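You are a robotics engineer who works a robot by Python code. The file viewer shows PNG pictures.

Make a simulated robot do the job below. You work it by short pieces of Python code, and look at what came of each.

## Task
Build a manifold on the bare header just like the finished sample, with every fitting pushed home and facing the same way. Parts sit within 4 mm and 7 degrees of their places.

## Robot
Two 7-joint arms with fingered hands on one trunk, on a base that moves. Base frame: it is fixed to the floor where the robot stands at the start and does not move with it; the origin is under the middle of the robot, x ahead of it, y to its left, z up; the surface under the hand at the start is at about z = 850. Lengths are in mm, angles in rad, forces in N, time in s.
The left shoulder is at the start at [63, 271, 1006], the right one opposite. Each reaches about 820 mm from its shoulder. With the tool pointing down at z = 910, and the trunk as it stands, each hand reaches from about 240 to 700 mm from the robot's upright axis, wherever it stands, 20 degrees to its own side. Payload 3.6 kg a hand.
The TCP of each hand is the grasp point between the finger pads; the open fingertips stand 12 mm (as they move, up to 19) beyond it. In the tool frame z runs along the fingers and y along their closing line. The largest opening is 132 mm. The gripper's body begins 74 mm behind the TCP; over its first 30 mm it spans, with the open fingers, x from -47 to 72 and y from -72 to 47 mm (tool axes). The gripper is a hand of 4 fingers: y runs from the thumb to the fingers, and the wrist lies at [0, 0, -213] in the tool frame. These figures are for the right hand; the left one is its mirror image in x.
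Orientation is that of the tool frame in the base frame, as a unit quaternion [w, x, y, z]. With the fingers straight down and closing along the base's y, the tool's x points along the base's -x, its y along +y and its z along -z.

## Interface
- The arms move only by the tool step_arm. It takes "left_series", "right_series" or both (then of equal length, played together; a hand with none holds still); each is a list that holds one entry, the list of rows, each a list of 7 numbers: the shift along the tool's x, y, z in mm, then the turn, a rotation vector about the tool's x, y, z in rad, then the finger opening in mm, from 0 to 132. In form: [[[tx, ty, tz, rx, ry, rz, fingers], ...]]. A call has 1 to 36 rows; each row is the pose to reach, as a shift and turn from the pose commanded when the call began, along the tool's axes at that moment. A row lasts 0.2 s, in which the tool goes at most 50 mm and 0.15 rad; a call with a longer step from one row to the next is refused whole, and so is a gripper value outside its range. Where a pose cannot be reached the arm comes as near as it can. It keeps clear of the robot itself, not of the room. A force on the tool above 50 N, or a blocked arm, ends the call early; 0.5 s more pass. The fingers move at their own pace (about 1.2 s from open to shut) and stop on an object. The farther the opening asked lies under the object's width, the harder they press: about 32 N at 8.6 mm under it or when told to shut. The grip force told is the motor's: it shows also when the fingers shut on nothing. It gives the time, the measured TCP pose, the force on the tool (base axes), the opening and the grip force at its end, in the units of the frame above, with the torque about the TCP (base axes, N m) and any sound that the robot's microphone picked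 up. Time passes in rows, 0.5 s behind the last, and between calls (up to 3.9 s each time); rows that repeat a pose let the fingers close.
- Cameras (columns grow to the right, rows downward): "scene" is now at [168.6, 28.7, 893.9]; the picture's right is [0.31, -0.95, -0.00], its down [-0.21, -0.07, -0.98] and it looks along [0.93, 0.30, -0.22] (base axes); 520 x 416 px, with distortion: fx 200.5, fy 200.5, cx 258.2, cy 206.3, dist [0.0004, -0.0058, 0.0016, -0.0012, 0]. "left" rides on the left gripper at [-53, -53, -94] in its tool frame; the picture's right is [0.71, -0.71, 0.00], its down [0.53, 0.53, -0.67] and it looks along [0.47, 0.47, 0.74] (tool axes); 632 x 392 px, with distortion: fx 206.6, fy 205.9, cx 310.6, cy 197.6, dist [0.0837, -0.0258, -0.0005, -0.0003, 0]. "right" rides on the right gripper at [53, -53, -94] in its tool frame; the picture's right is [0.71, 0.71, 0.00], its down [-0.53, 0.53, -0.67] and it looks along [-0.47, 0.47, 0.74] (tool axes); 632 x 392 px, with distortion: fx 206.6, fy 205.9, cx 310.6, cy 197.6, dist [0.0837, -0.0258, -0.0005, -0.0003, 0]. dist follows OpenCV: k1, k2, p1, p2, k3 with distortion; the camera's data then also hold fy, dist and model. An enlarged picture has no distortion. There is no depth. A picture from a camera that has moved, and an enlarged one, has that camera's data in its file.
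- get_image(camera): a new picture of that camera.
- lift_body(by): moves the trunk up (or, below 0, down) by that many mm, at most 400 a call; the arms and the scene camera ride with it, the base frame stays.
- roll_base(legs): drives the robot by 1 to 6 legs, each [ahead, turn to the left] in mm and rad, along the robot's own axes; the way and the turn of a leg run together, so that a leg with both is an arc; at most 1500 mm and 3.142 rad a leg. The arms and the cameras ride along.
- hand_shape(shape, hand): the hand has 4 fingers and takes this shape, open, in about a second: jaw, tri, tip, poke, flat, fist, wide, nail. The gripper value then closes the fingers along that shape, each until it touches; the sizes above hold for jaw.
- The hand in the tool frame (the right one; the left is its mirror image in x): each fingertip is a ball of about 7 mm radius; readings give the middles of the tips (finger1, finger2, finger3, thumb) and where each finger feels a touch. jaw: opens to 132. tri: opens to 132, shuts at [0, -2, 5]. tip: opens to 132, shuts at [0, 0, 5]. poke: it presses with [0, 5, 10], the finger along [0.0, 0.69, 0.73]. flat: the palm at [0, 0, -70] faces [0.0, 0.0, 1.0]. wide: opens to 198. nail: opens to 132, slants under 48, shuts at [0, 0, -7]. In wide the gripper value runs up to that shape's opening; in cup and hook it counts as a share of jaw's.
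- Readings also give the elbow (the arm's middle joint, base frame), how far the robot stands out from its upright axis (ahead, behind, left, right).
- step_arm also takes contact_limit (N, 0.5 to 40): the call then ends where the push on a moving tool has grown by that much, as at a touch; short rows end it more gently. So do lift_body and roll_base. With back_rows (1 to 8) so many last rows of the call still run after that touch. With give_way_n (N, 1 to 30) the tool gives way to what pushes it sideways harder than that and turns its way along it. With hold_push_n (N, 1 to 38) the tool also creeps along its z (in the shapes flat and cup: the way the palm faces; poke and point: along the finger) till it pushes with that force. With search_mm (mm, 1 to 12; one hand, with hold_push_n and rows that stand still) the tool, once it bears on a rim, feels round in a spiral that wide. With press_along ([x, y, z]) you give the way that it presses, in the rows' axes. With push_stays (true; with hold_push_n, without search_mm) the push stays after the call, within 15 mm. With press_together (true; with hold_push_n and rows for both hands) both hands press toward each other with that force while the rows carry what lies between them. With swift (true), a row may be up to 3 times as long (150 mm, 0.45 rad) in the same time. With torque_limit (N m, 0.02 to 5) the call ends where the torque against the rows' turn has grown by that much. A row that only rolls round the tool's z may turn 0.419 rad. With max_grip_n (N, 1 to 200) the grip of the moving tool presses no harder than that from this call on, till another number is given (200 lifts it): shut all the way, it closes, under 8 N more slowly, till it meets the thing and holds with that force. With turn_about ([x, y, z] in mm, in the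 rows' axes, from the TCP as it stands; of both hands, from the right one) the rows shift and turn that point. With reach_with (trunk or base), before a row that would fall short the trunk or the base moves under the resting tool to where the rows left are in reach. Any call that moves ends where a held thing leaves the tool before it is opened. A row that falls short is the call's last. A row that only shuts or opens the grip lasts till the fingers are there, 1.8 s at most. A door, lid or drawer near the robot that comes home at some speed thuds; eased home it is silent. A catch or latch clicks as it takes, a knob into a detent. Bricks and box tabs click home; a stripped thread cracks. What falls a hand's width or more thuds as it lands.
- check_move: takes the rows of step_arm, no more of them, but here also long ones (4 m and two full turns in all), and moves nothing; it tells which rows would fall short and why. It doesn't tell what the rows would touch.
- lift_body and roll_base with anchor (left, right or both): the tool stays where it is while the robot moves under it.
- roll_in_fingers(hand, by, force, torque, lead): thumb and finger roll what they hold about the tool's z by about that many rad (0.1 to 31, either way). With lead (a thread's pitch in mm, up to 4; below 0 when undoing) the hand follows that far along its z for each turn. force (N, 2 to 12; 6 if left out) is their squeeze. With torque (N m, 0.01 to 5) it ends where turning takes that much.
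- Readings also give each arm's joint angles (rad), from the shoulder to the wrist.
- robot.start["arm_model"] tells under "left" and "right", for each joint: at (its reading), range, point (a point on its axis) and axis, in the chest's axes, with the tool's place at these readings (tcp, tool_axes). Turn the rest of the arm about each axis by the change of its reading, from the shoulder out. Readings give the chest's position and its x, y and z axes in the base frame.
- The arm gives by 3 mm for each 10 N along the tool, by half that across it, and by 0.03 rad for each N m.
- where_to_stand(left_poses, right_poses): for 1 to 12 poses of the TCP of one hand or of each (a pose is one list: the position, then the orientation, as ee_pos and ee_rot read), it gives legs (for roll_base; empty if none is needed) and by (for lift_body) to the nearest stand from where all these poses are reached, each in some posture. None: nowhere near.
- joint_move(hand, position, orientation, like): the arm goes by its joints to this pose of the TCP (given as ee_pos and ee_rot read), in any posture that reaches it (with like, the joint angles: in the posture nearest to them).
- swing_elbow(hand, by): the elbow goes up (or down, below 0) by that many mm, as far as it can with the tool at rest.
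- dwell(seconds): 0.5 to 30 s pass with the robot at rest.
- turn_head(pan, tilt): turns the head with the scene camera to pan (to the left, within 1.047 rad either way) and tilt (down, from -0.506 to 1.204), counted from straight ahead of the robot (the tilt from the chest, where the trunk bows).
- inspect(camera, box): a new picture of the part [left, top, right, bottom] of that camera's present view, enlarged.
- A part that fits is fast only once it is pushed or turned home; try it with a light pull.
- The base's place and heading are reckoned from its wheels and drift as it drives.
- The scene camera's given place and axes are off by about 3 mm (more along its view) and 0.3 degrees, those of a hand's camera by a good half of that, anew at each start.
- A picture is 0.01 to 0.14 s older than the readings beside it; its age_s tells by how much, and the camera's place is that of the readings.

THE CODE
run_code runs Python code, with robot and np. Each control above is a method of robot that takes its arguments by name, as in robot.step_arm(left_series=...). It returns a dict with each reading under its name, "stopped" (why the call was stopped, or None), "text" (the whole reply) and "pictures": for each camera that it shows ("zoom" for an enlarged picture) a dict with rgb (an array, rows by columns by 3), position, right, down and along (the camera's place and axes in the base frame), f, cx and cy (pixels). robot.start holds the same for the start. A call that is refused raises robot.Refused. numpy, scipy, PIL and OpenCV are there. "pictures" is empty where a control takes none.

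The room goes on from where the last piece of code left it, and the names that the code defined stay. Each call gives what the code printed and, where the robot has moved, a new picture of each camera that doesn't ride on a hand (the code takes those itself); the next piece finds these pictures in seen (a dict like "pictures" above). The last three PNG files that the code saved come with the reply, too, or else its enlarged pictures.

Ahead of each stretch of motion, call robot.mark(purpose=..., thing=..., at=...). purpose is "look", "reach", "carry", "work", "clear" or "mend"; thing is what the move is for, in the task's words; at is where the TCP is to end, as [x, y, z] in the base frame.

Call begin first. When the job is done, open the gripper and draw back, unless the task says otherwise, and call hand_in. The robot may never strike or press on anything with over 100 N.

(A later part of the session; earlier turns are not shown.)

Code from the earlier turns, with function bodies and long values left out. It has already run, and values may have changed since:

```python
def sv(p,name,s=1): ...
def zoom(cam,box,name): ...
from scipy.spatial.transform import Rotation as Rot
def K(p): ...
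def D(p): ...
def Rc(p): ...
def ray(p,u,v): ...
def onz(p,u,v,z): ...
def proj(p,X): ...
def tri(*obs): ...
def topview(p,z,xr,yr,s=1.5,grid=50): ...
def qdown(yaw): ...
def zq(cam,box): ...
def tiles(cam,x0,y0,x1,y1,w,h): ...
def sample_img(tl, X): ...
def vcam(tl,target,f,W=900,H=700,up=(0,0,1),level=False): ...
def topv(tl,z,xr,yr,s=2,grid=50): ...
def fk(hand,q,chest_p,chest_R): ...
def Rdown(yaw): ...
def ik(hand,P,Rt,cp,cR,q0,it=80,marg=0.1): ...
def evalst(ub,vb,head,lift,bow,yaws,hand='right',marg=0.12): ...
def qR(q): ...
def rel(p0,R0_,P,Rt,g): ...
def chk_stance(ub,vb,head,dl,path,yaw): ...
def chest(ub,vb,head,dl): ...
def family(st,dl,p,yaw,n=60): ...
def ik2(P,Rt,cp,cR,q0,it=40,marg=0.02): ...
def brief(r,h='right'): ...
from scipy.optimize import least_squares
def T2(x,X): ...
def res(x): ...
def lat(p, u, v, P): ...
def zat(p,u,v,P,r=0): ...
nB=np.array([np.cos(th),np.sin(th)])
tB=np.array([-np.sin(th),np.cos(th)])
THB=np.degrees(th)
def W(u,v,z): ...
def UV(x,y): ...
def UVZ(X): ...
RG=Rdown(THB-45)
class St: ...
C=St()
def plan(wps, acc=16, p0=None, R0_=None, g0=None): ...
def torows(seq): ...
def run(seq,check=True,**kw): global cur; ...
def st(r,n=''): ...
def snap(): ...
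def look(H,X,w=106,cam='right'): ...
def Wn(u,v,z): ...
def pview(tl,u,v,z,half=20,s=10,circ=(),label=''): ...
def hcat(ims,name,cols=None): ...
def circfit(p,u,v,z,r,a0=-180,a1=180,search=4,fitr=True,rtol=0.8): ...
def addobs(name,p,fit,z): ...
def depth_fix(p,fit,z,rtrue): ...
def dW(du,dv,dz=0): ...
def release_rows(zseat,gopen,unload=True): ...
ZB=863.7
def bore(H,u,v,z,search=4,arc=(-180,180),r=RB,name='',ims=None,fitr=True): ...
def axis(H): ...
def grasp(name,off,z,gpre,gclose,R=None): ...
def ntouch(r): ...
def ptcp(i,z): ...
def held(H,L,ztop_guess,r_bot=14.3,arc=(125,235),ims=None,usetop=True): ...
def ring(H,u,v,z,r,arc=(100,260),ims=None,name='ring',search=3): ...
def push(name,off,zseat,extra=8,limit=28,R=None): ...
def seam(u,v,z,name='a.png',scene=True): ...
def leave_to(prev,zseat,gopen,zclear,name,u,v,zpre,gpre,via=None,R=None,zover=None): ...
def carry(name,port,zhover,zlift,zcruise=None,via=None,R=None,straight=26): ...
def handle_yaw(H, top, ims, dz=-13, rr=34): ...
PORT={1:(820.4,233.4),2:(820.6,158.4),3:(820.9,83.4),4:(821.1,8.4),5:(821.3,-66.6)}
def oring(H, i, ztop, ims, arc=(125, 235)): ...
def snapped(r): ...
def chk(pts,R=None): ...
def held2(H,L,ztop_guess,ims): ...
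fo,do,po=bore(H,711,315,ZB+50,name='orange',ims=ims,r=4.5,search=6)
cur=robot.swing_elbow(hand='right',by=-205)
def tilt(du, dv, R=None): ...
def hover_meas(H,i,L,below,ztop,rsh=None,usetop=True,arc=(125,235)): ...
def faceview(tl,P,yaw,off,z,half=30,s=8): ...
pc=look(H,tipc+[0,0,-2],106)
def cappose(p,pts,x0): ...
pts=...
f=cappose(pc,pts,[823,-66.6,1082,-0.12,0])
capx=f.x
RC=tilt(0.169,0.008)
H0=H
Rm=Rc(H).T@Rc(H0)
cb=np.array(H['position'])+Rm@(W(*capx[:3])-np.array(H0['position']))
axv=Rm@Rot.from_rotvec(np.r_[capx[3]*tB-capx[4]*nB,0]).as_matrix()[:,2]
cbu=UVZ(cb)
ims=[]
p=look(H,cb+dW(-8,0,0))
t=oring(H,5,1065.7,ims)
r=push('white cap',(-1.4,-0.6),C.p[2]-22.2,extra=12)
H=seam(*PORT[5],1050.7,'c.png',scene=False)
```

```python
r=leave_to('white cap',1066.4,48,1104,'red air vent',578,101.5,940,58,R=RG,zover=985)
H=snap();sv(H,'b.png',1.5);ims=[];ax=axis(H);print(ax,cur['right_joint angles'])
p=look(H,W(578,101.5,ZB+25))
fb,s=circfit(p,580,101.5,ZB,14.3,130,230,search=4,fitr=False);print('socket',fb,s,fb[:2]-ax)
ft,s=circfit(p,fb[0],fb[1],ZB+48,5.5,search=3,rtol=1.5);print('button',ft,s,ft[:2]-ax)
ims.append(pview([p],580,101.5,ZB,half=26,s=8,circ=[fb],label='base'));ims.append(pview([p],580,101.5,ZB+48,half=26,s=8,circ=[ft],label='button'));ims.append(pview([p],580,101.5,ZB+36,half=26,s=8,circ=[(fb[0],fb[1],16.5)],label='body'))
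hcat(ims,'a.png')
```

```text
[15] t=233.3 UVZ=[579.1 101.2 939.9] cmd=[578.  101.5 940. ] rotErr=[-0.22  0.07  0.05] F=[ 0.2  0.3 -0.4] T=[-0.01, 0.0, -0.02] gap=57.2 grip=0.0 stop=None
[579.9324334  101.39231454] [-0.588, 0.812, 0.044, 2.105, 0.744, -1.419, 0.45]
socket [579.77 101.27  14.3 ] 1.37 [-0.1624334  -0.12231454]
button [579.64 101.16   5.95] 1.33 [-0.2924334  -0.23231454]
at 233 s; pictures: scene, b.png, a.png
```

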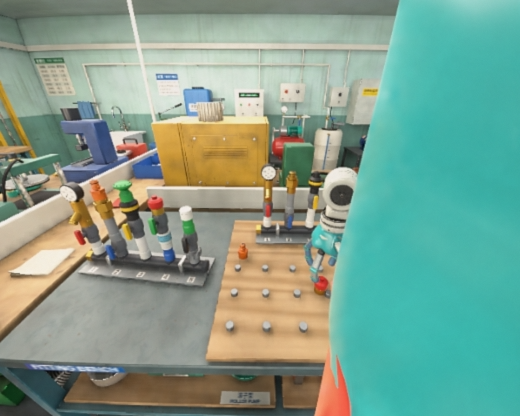

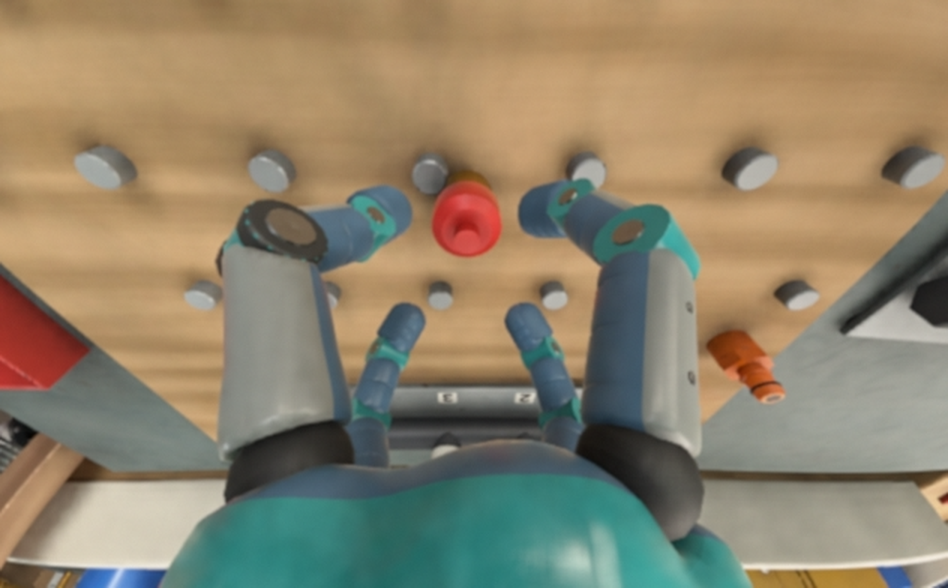

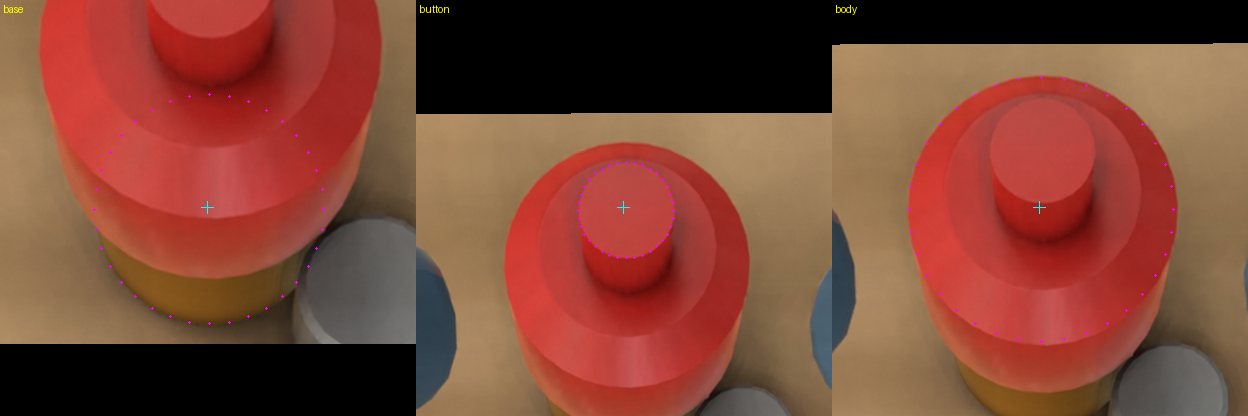

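```python
r=grasp('red air vent',(-0.2,-0.2),895,48,16);ZG=r['right_ee_pos'][2]
assert ntouch(r)==4
r=carry('red air vent',4,1113,990,1139,via=[(725,14,1128)]);print(r['right_joint angles'])
H=snap();sv(H,'b.png',1.5)
cz=H['position'][2];below=93.4+(ZG-861)-3-48-1;print(below)
ims,off,gap=hover_meas(H,4,48,below,1074.7,14.3,usetop=False)
ax=axis(H);z=cz-below;p=look(H,W(*ax,z));ft,s=circfit(p,*ax,z,5.95,search=3);print('button',ft,s,depth_fix(p,ft,z,5.95)-[*ax,cz]);ims.append(pview([p],*ax,z,half=24,s=8,circ=[ft],label='top'))
hcat(ims,'a.png',2)
```

```text
[5] t=235.5 UVZ=[578.8  99.9 896.6] cmd=[577.8 101.3 895. ] rotErr=[-0.14 -0.07  0.05] F=[ 0.3 -0.6 -0.3] T=[0.0, 0.0, 0.0] gap=27.6 grip=32.1 stop=None
   >> ['right_touch: [[17.1, -0.1, 4.1], [-0.7, 17.5, 5.3], [-16.6, 0.3, 4.2], [0.1, -16.0, 5.0]]']
   tips [[20.6, 0.1, 4.8], [-0.2, 20.9, 5.2], [-20.2, -0.5, 4.3], [0.1, -19.0, 5.5]]
[13] t=238.5 UVZ=[ 819.5    7.1 1112.5] cmd=[ 818.7    8.2 1113. ] rotErr=[-0.11  0.04  0.05] F=[0.2 0.1 0.1] T=[0.03, -0.02, -0.01] gap=27.7 grip=32.7 stop=None
   >> ['right_touch: [[16.5, -0.1, 4.8], [-0.4, 17.4, 5.1], [-17.0, -0.3, 4.6], [0.1, -16.7, 4.8]]']
   tips [[20.6, 0.1, 4.8], [-0.2, 20.9, 5.2], [-20.2, -0.5, 4.3], [0.1, -19.0, 5.5]]
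[-0.522, 1.267, 0.536, 1.45, 1.339, -1.567, -0.154]
77.00000000000003
held bottom z 1080.1 [822.02   7.15  14.3 ] 1.82 rel axis [ 1.04 -0.39]
o-ring [ -1.53 820.95   7.95]
ring 1059.7 [820.86   7.94  14.3 ] 1.08
offset by shoulder [-1.16  0.79]
offset [-1.07  0.8 ] gap 5.4
button [822.37   7.67   6.  ] 1.8 [  0.74617407   0.13281936 -76.36      ]
at 239 s; pictures: scene, b.png, a.png
```

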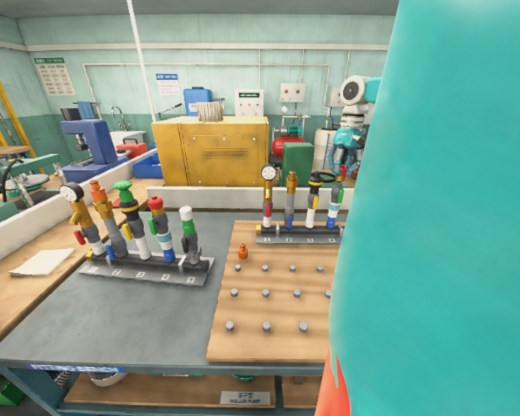

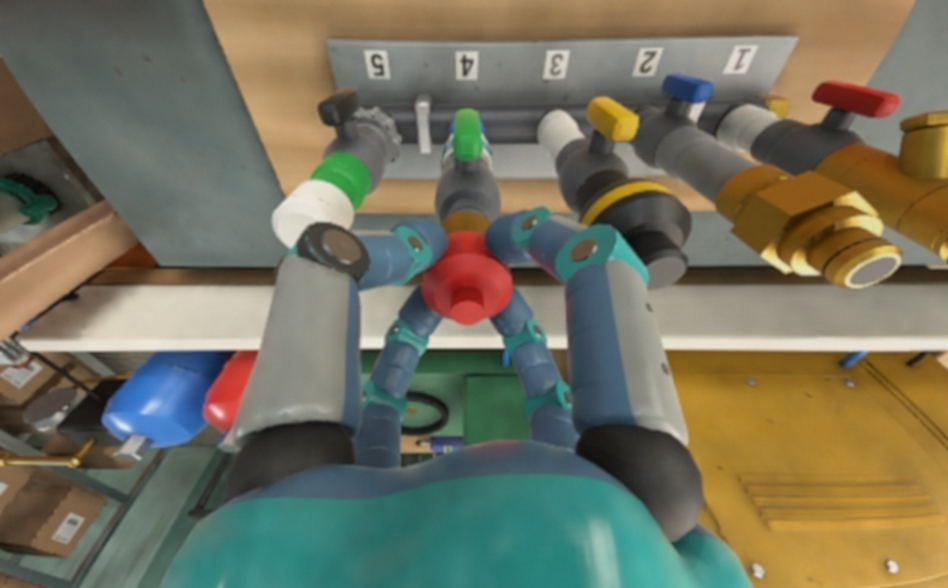

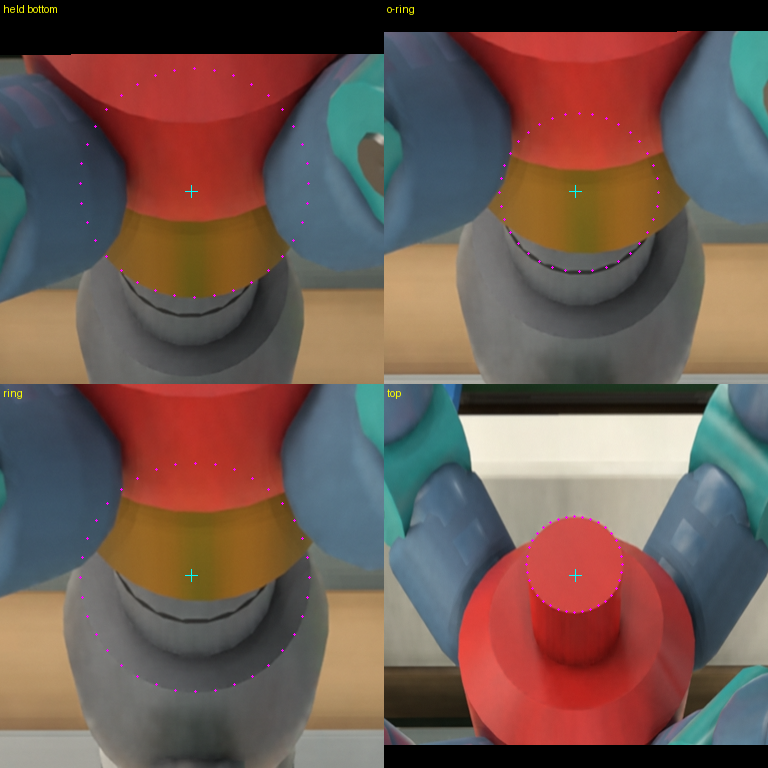

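```python
r=push('red air vent',(-0.7,0.8),C.p[2]-21.8,extra=12)
H=seam(*PORT[4],1059.7,'c.png');assert snapped(r)
hcat([pview([po],704.2,311.5,ZB+z,half=24,s=10,circ=[(704.2,311.5,16.5)],label=str(z)) for z in (26,28)],'a.png')
```

```text
[7] t=240.4 UVZ=[ 819.3    8.4 1090.2] cmd=[ 818.     9.  1079.2] rotErr=[ 0.04 -0.62  0.19] F=[ 1.4 -2.9 20.4] T=[-0.04, 0.0, -0.06] gap=28.3 grip=31.1 stop=None
   >> ['right_touch: [[16.4, 0.2, 4.1], [0.9, 18.5, 4.7], [-17.8, -0.3, 3.5], [0.0, -16.7, 5.0]]', 'heard: snap']
at 240 s; pictures: scene, c.png, a.png
```

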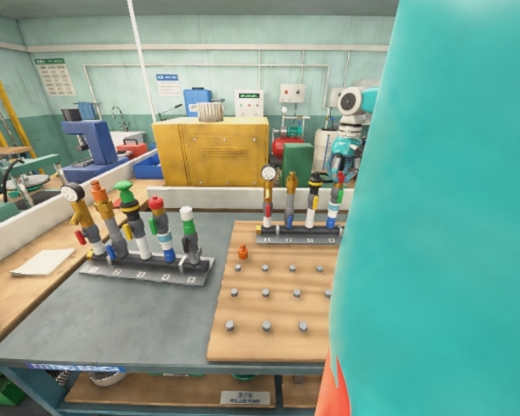

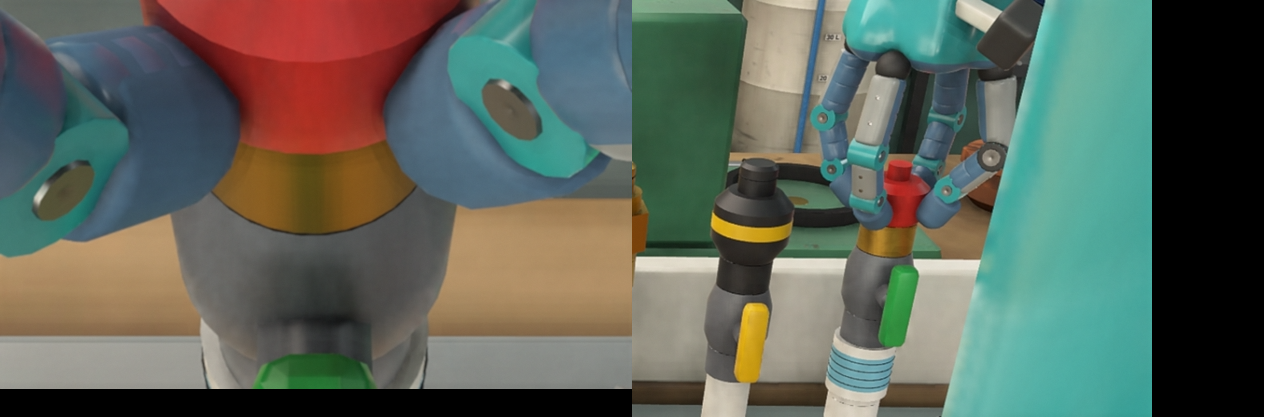

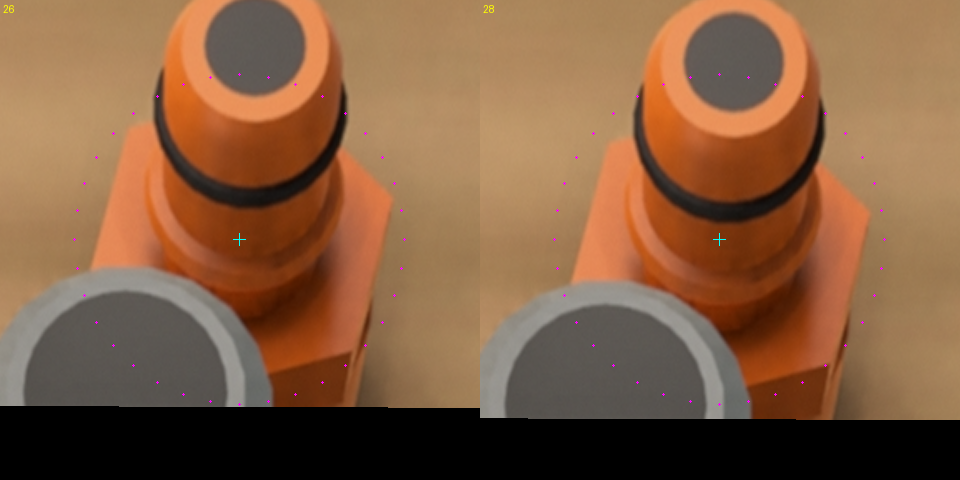

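```python
RO=Rdown(THB-45-15.2)
r=leave_to('red air vent',1090.6,52,1126,'orange hose adapter',702,311,942,54,R=RO,via=[(705,70,1135)],zover=1020)
H=snap();sv(H,'b.png',1.5);ims=[]
def axisR(H): return UVZ(np.array(H['position'])+C.R@RG.T@np.r_[76*nB+0.4*tB,-95.4])[:2]
ax=axisR(H);f,d,p=bore(H,704.2,311.5,ZB+50,name='orange',ims=ims,r=4.36,search=4);print('offset',f[:2]-ax)
p=look(H,W(700,311.5,ZB+18));fb,s=circfit(p,f[0],f[1],ZB,14.3,115,215,search=2,fitr=False);print('base',fb,s,fb[:2]-ax)
ims.append(pview([p],f[0],f[1],ZB+26,half=24,s=8,label='hex'));ims.append(pview([p],f[0],f[1],ZB,half=24,s=8,circ=[fb],label='base'));hcat(ims,'a.png')
```

```text
[17] t=245.1 UVZ=[703.1 310.  943.9] cmd=[702. 311. 942.] rotErr=[-0.05  0.15  0.38] F=[0.2 0.1 0.2] T=[-0.01, -0.01, 0.0] gap=54.7 grip=0.1 stop=None
orange at z 913.7 [705.51 311.64   4.39] score 2.39 by size [705.   311.77 914.54]
offset [0.86452442 1.24174642]
base [705.59 311.58  14.3 ] 1.61 [0.94452442 1.18174642]
at 245 s; pictures: scene, b.png, a.png
```

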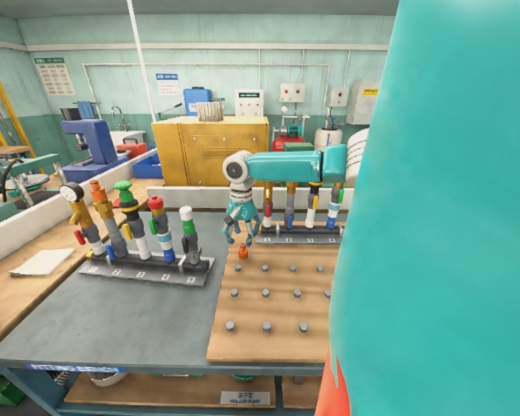

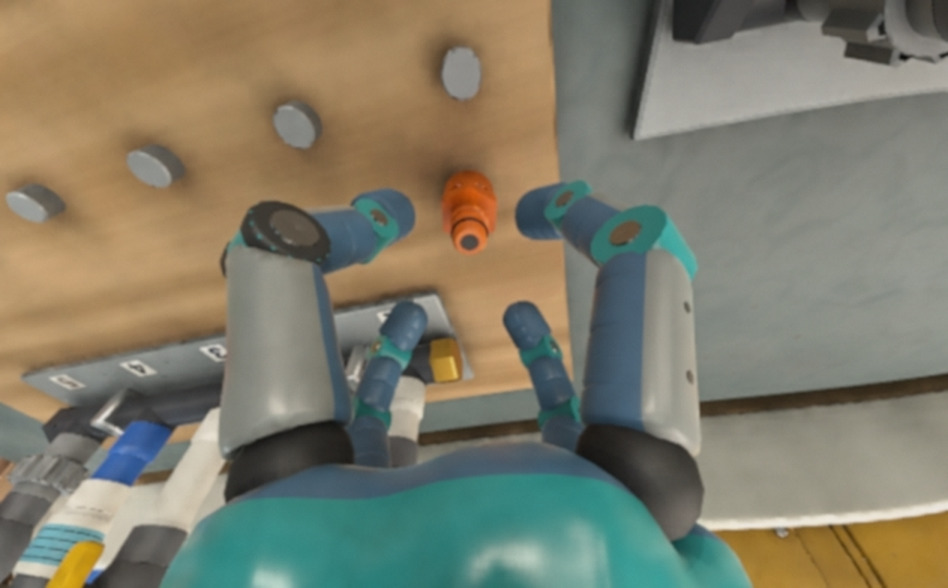

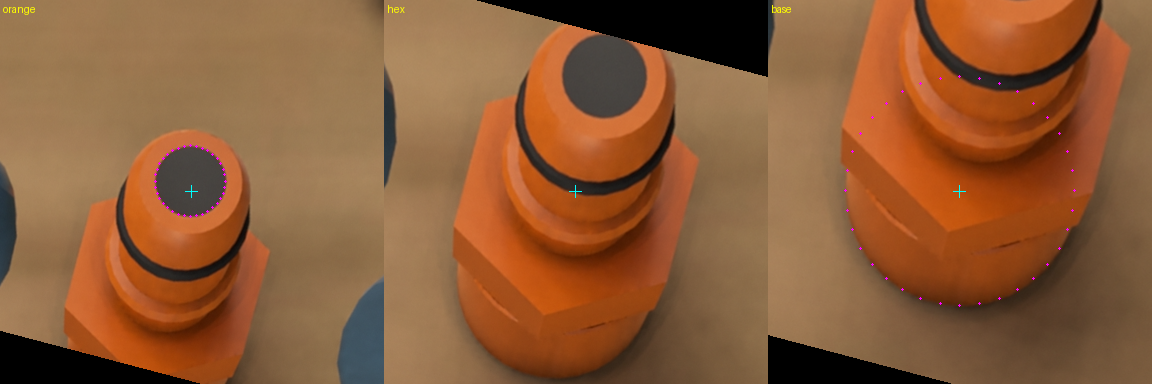

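```python
r=grasp('orange hose adapter',(0.9,1.2),879,46,12);ZG=r['right_ee_pos'][2]
assert ntouch(r)==4
r=carry('orange hose adapter',2,1130,1040,1157,via=[(712,168,1148)],R=RG);print(r['right_joint angles'])
H=snap();sv(H,'b.png',1.5)
cz=H['position'][2];below=93.4+(ZG-861)-3-50-1;print(below)
ims,off,gap=hover_meas(H,2,50,below,1106.7,14.3,usetop=False,arc=(150,210))
ax=axis(H);z=cz-below;p=look(H,W(*ax,z-10));ft,s=circfit(p,*ax,z,4.36,search=4);print('bore',ft,s,depth_fix(p,ft,z,4.37)-[*ax,cz]);ims.append(pview([p],*ax,z,half=24,s=8,circ=[ft],label='top'));ims.append(pview([p],*ax,z-24,half=24,s=8,label='hex'))
hcat(ims,'a.png',3)
S=robot.get_image(camera='scene')['pictures']['scene'];p=look(S,W(*PORT[2],1120),88,'scene');sv(vcam([p],W(*PORT[2],1120),4500,700,800,level=True),'c.png')
```

```text
[5] t=247.4 UVZ=[702.3 312.6 879.5] cmd=[702.9 312.2 879. ] rotErr=[-0.05  0.15  0.38] F=[0.4 1.1 0.4] T=[0.01, 0.0, 0.03] gap=24.5 grip=31.5 stop=None
   >> ['right_touch: [[13.2, -0.1, 4.8], [-0.7, 13.8, 4.9], [-14.9, -0.7, 3.8], [-0.5, -14.1, 4.4]]']
   tips [[17.1, -0.4, 4.7], [-0.1, 18.6, 4.5], [-18.3, 0.4, 4.5], [0.2, -16.7, 3.8]]
[14] t=250.8 UVZ=[ 818.4  157.5 1129.2] cmd=[ 818.2  158.2 1130. ] rotErr=[ 0.22 -0.07  0.05] F=[-0.6  0.6  0. ] T=[0.01, 0.0, 0.01] gap=25.0 grip=31.8 stop=None
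   >> ['right_touch: [[14.6, -0.1, 4.7], [-0.4, 14.7, 5.2], [-15.0, -0.3, 3.9], [-0.8, -14.0, 4.2]]']
   tips [[17.1, -0.4, 4.7], [-0.1, 18.6, 4.5], [-18.3, 0.4, 4.5], [0.2, -16.7, 3.8]]
[-0.005, 1.314, 0.124, 1.478, 1.302, -1.658, 0.14]
57.900000000000006
held bottom z 1114.1 [820.33 158.54  14.3 ] 1.87 rel axis [ 0.29 -0.39]
o-ring [ -1.45 819.55 160.05]
ring 1091.7 [819.55 160.08  14.3 ] 1.38
offset by shoulder [-0.78  1.54]
offset [-0.78  1.51] gap 7.4
bore [819.7  159.01   4.38] 1.99 [ -0.50533258   0.07945637 -57.77      ]
at 251 s; pictures: scene, b.png, a.png, c.png
```

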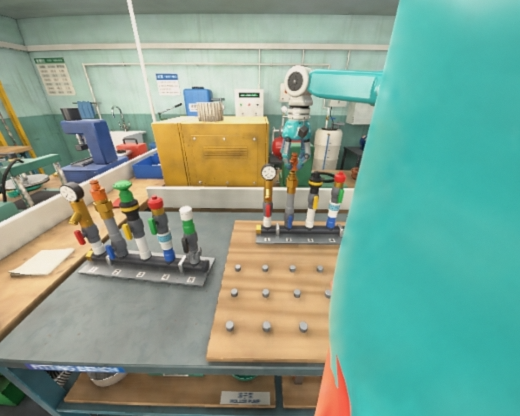

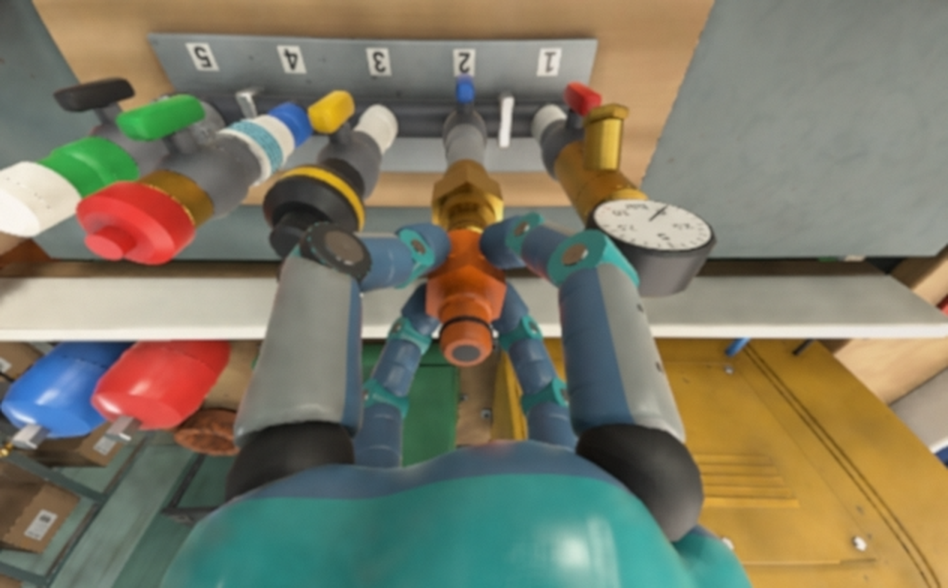

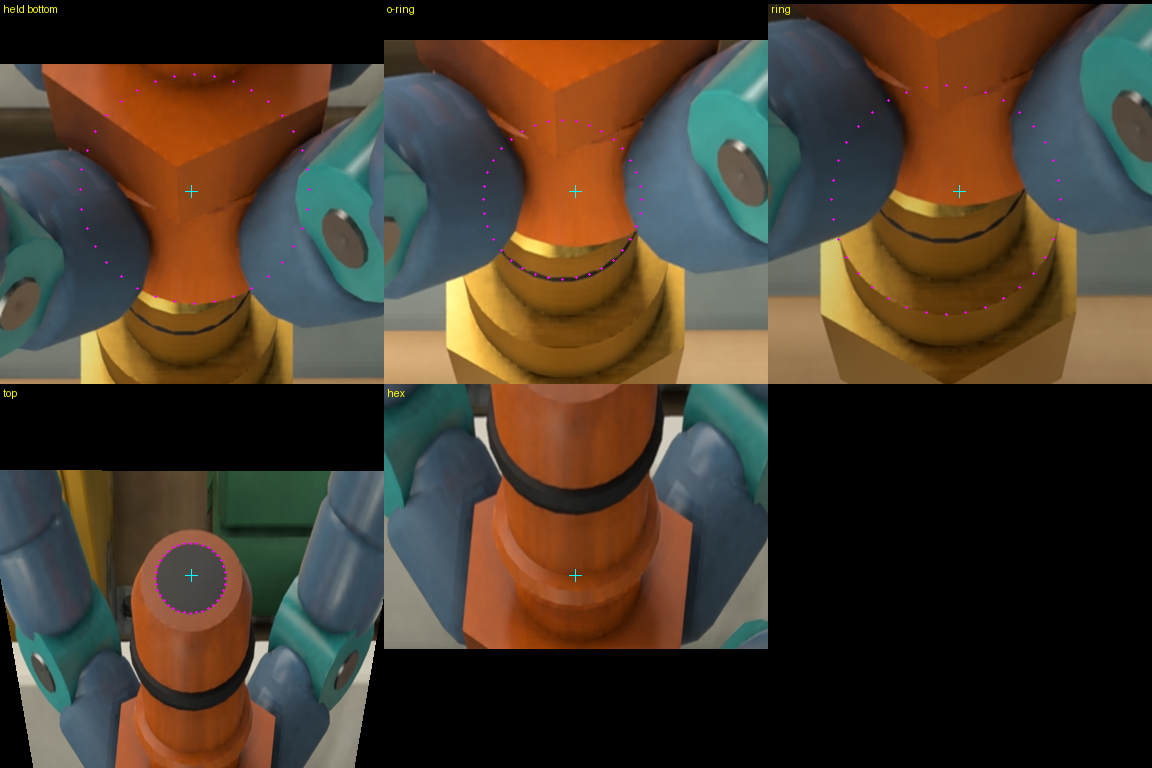

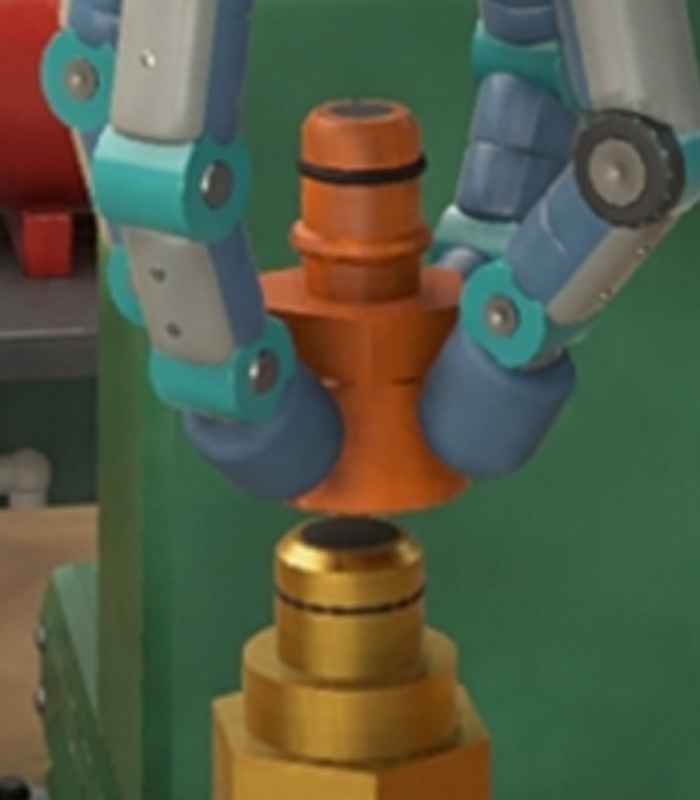

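```python
r=push('orange hose adapter',(-0.8,1.7),C.p[2]-22.5,extra=12,R=Rdown(THB-45+5))
H=seam(*PORT[2],1091.7,'c.png');assert snapped(r)
r=leave_to('orange hose adapter',r['right_ee_pos'][2]+0.5,50,1158,'green sprinkler rose',479.5,-157.5,942,66,R=RG,via=[(725,110,1165)],zover=990)
H=snap();sv(H,'b.png',1.5);ims=[];ax=axis(H);print(ax,cur['right_joint angles'])
p=look(H,W(478,-157.5,ZB+30),130)
fb,s=circfit(p,481,-157.5,ZB,14.3,125,235,search=4,fitr=False);print('socket',fb,s,fb[:2]-ax)
ft,s=circfit(p,fb[0],fb[1],ZB+44,20.5,-100,100,search=3,rtol=1.5);print('rim',ft,s,ft[:2]-ax)
ims.append(pview([p],481,-157.5,ZB,half=26,s=8,circ=[fb],label='base'));ims.append(pview([p],481,-157.5,ZB+44,half=26,s=8,circ=[ft],label='rim'))
hcat(ims,'a.png')
```

```text
[7] t=252.6 UVZ=[ 817.4  159.8 1106.9] cmd=[ 817.4  159.9 1095.5] rotErr=[ 0.57 -0.52 -0.13] F=[ 0.5 -0.6 17.1] T=[0.0, 0.0, -0.02] gap=26.1 grip=31.9 stop=None
   >> ['right_touch: [[13.9, -1.0, 4.2], [0.4, 14.4, 4.3], [-14.5, -0.3, 4.5], [0.2, -15.2, 3.5]]', 'heard: snap']
[19] t=258.2 UVZ=[ 480.7 -157.   941.7] cmd=[ 479.5 -157.5  942. ] rotErr=[0.25 0.04 0.41] F=[ 0.8  0.1 -0.1] T=[0.02, -0.02, -0.01] gap=65.5 grip=0.1 stop=None
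[ 483.43033134 -157.96873554] [-0.918, -0.08, 0.932, 2.047, 0.705, -1.511, -0.841]
socket [ 482.37 -158.86   14.3 ] 1.5 [-1.06033134 -0.89126446]
rim [ 481.62 -158.81   19.6 ] 2.06 [-1.81033134 -0.84126446]
at 258 s; pictures: scene, c.png, b.png, a.png
```

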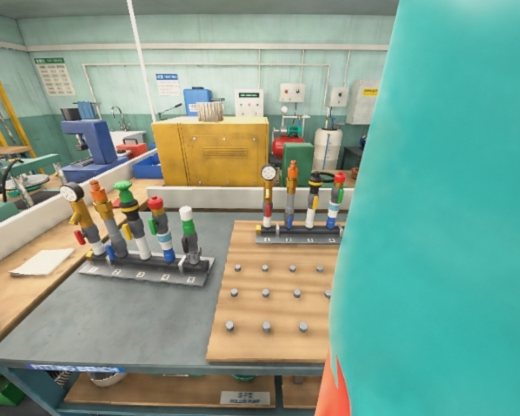

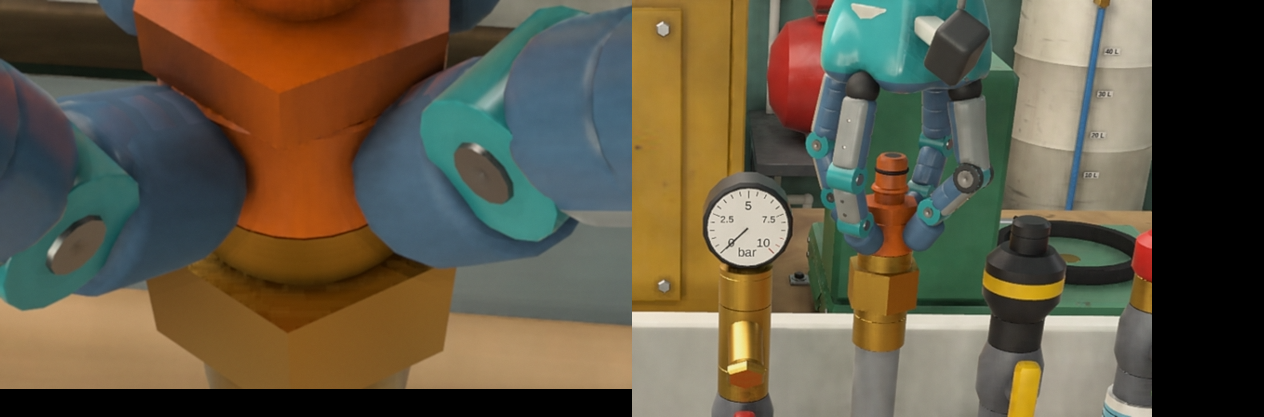

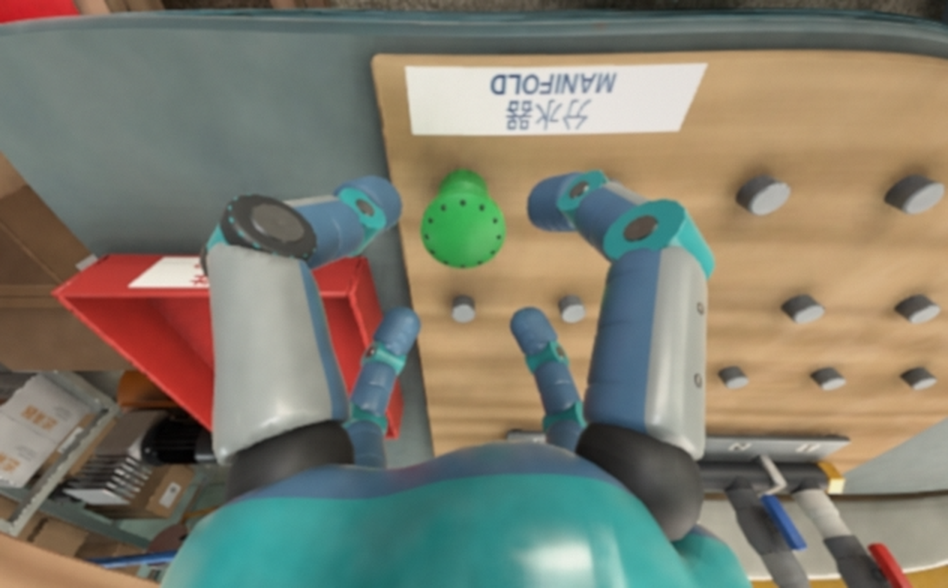

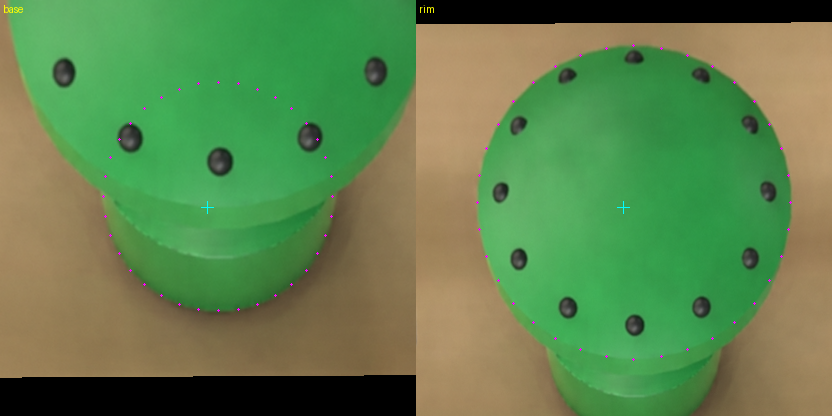

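```python
for z in (853,895): print('tray corner',[UVZ(onz(H,u/1.5,v/1.5,z)).round() for u,v in [(365,258),(352,295)]])
C.g=62.
r=grasp('green sprinkler rose',(-1.1,-0.9),878.5,52,12);ZG=r['right_ee_pos'][2]
assert ntouch(r)==4
r=carry('green sprinkler rose',3,1129,1000,1156,via=[(715,70,1146)]);print(r['right_joint angles'])
H=snap();sv(H,'b.png',1.5)
cz=H['position'][2];below=93.4+(ZG-861)-3-48-1;print(below)
ims,off,gap=hover_meas(H,3,48,below,1106.7,14.3,usetop=False,arc=(150,210))
ax=axis(H);z=cz-below-4;p=look(H,W(*ax,z),150);ft,s=circfit(p,*ax,z,19.6,-100,100,search=4);print('rim',ft,s,ft[:2]-ax);ims.append(pview([p],*ax,z,half=24,s=8,circ=[ft],label='top'))
hcat(ims,'a.png',2)
S=robot.get_image(camera='scene')['pictures']['scene'];p=look(S,W(*PORT[3],1120),88,'scene');sv(vcam([p],W(*PORT[3],1120),4500,700,800,level=True),'c.png')
```

```text
tray corner [array([ 533., -227.,  853.]), array([ 568., -244.,  853.])]
tray corner [array([ 504., -211.,  895.]), array([ 531., -225.,  895.])]
[5] t=260.6 UVZ=[ 480.3 -158.   878.4] cmd=[ 478.4 -158.4  878.5] rotErr=[0.14 0.07 0.41] F=[ 1.  -0.   0.5] T=[0.0, -0.01, 0.0] gap=27.2 grip=31.8 stop=None
   >> ['right_touch: [[13.8, -0.9, 3.8], [-0.5, 14.6, 4.0], [-14.3, 0.4, 3.9], [0.7, -14.7, 4.1]]']
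   tips [[17.3, -0.7, 4.1], [0.2, 18.1, 4.5], [-16.9, 0.5, 4.5], [0.0, -17.0, 3.8]]
[17] t=264.4 UVZ=[ 820.    83.  1129.1] cmd=[ 818.5   83.2 1129. ] rotErr=[0.22 0.29 0.3 ] F=[-0.3 -0.4 -0.2] T=[-0.03, 0.0, 0.01] gap=27.6 grip=32.5 stop=None
   >> ['right_touch: [[13.5, -1.0, 3.6], [-0.6, 15.1, 3.9], [-13.8, 0.0, 4.4], [0.4, -13.7, 2.4]]']
   tips [[16.5, -0.4, 4.4], [0.2, 18.1, 4.5], [-16.9, 0.5, 4.5], [0.1, -17.3, 3.4]]
[-0.307, 1.333, 0.358, 1.484, 1.358, -1.609, 0.005]
58.79999999999998
held bottom z 1116.0 [823.9  81.4  14.3] 1.9 rel axis [ 0.61 -0.07]
o-ring [ -0.51 817.9   81.9 ]
ring 1091.7 [822.43  82.69  14.3 ] 1.51
offset by shoulder [-1.47  1.29]
offset [-6.   0.5] gap 9.3
rim [823.32  81.49  19.88] 1.55 [0.03444422 0.02148609]
at 264 s; pictures: scene, b.png, a.png, c.png
```

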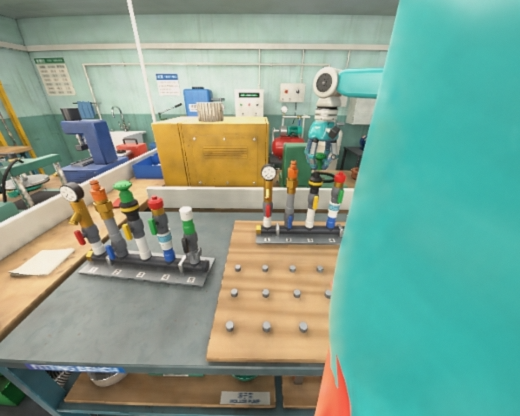

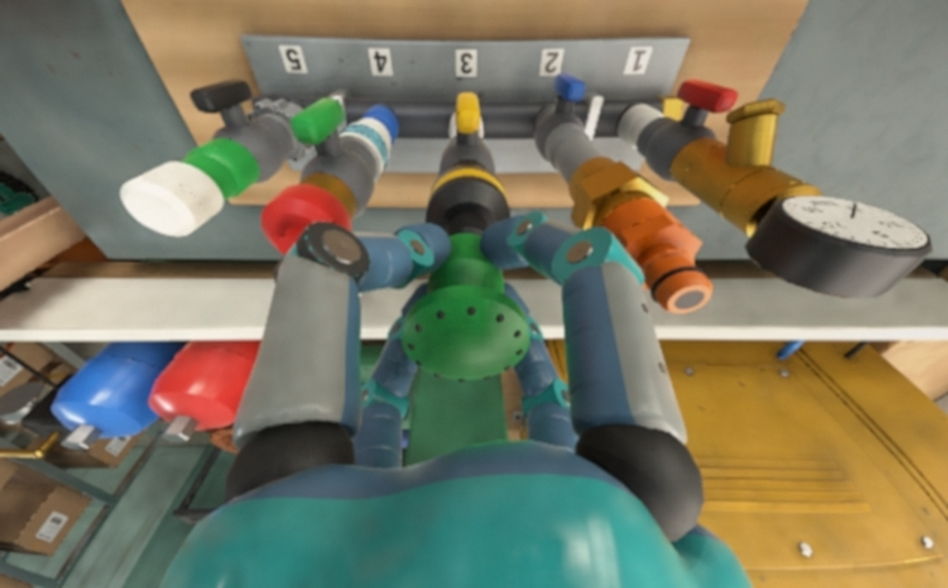

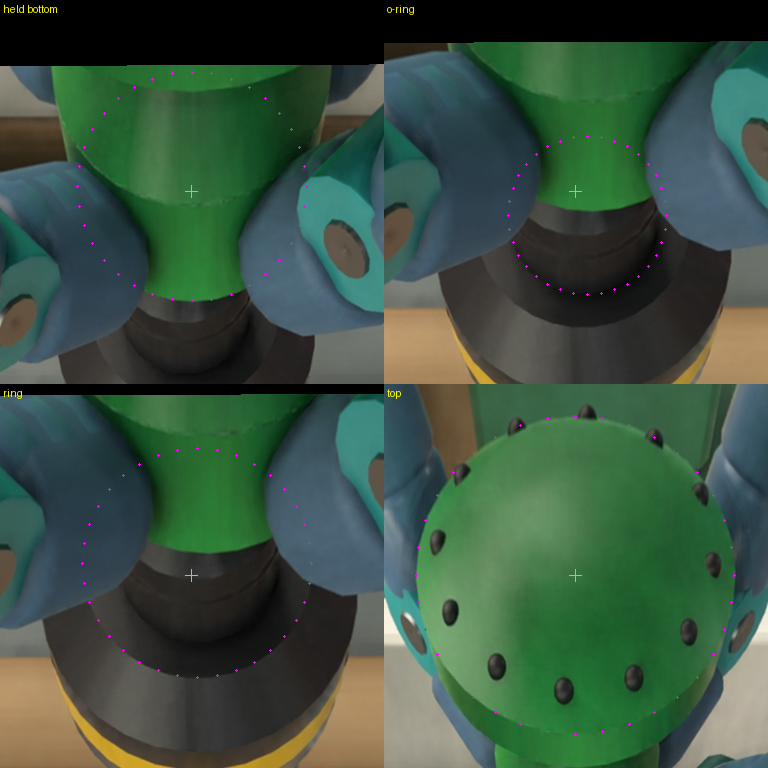

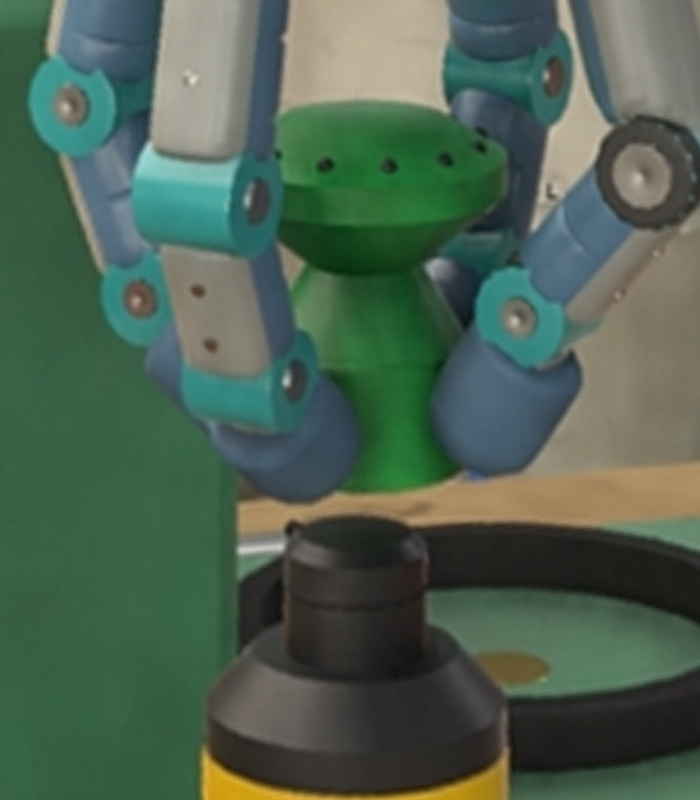

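```python
r=push('green sprinkler rose',(-1.3,1.3),C.p[2]-24,extra=12,R=Rdown(THB-45+4.6))
H=seam(*PORT[3],1091.7,'c.png');print(snapped(r))
```

```text
[7] t=266.5 UVZ=[ 818.7   85.  1103.1] cmd=[ 817.2   84.5 1093. ] rotErr=[ 0.35 -0.46  0.13] F=[ 0.8 -1.8 17.9] T=[-0.02, -0.04, 0.01] gap=28.8 grip=31.5 stop=None
   >> ['right_touch: [[14.0, -0.2, 3.4], [-0.8, 15.1, 4.4], [-14.4, -0.1, 2.8], [0.3, -14.1, 3.7]]', 'heard: snap']
True
at 266 s; pictures: scene, c.png
```

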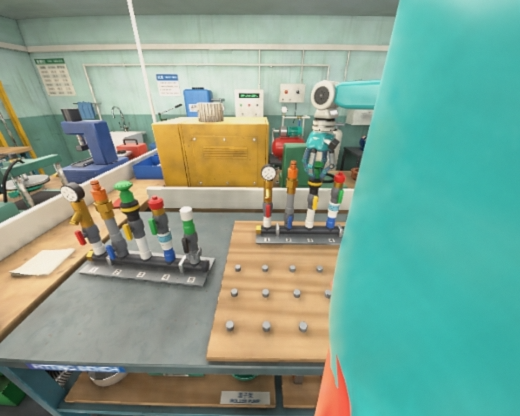

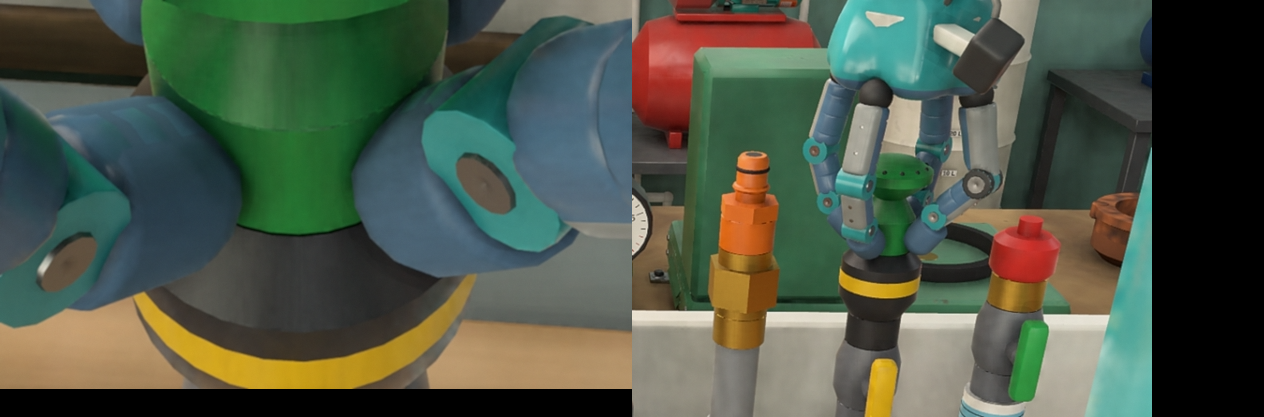

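```python
P,rows=release_rows(1103.6,62)
robot.mark(purpose='clear',thing='finished manifold',at=W(670,83,1180).round().tolist())
seq=rows+plan([(P+[0,0,80],None,64,32,(18,35)),(W(740,83,1186),tilt(-0.16,0,RG),100,40,30),(W(670,83,1180),tilt(-np.radians(28),0,RG),132,40)],p0=P,g0=62)
r=run(seq)
HF=snap();sv(HF,'b.png',2)
TF=tiles('right',170,20,460,260,112,70)+[HF]
SF=robot.get_image(camera='scene')['pictures']['scene'];TSF=tiles('scene',40,150,350,300,88,70)+[SF]
v=vcam(TF,W(821,83,1010),1000,1300,1100,level=True);sv(v,'a.png');VF=v
v=vcam(TSF,W(760,330,1000),1050,1400,700,level=True);sv(v,'c.png')
```

```text
[11] t=270.3 UVZ=[ 671.3   81.9 1179.8] cmd=[ 670.   83. 1180.] rotErr=[0.07 0.01 0.03] F=[ 0.6 -0.9 -1. ] T=[0.0, -0.01, 0.02] gap=131.3 grip=0.0 stop=None
at 270 s; pictures: scene, b.png, a.png, c.png
```

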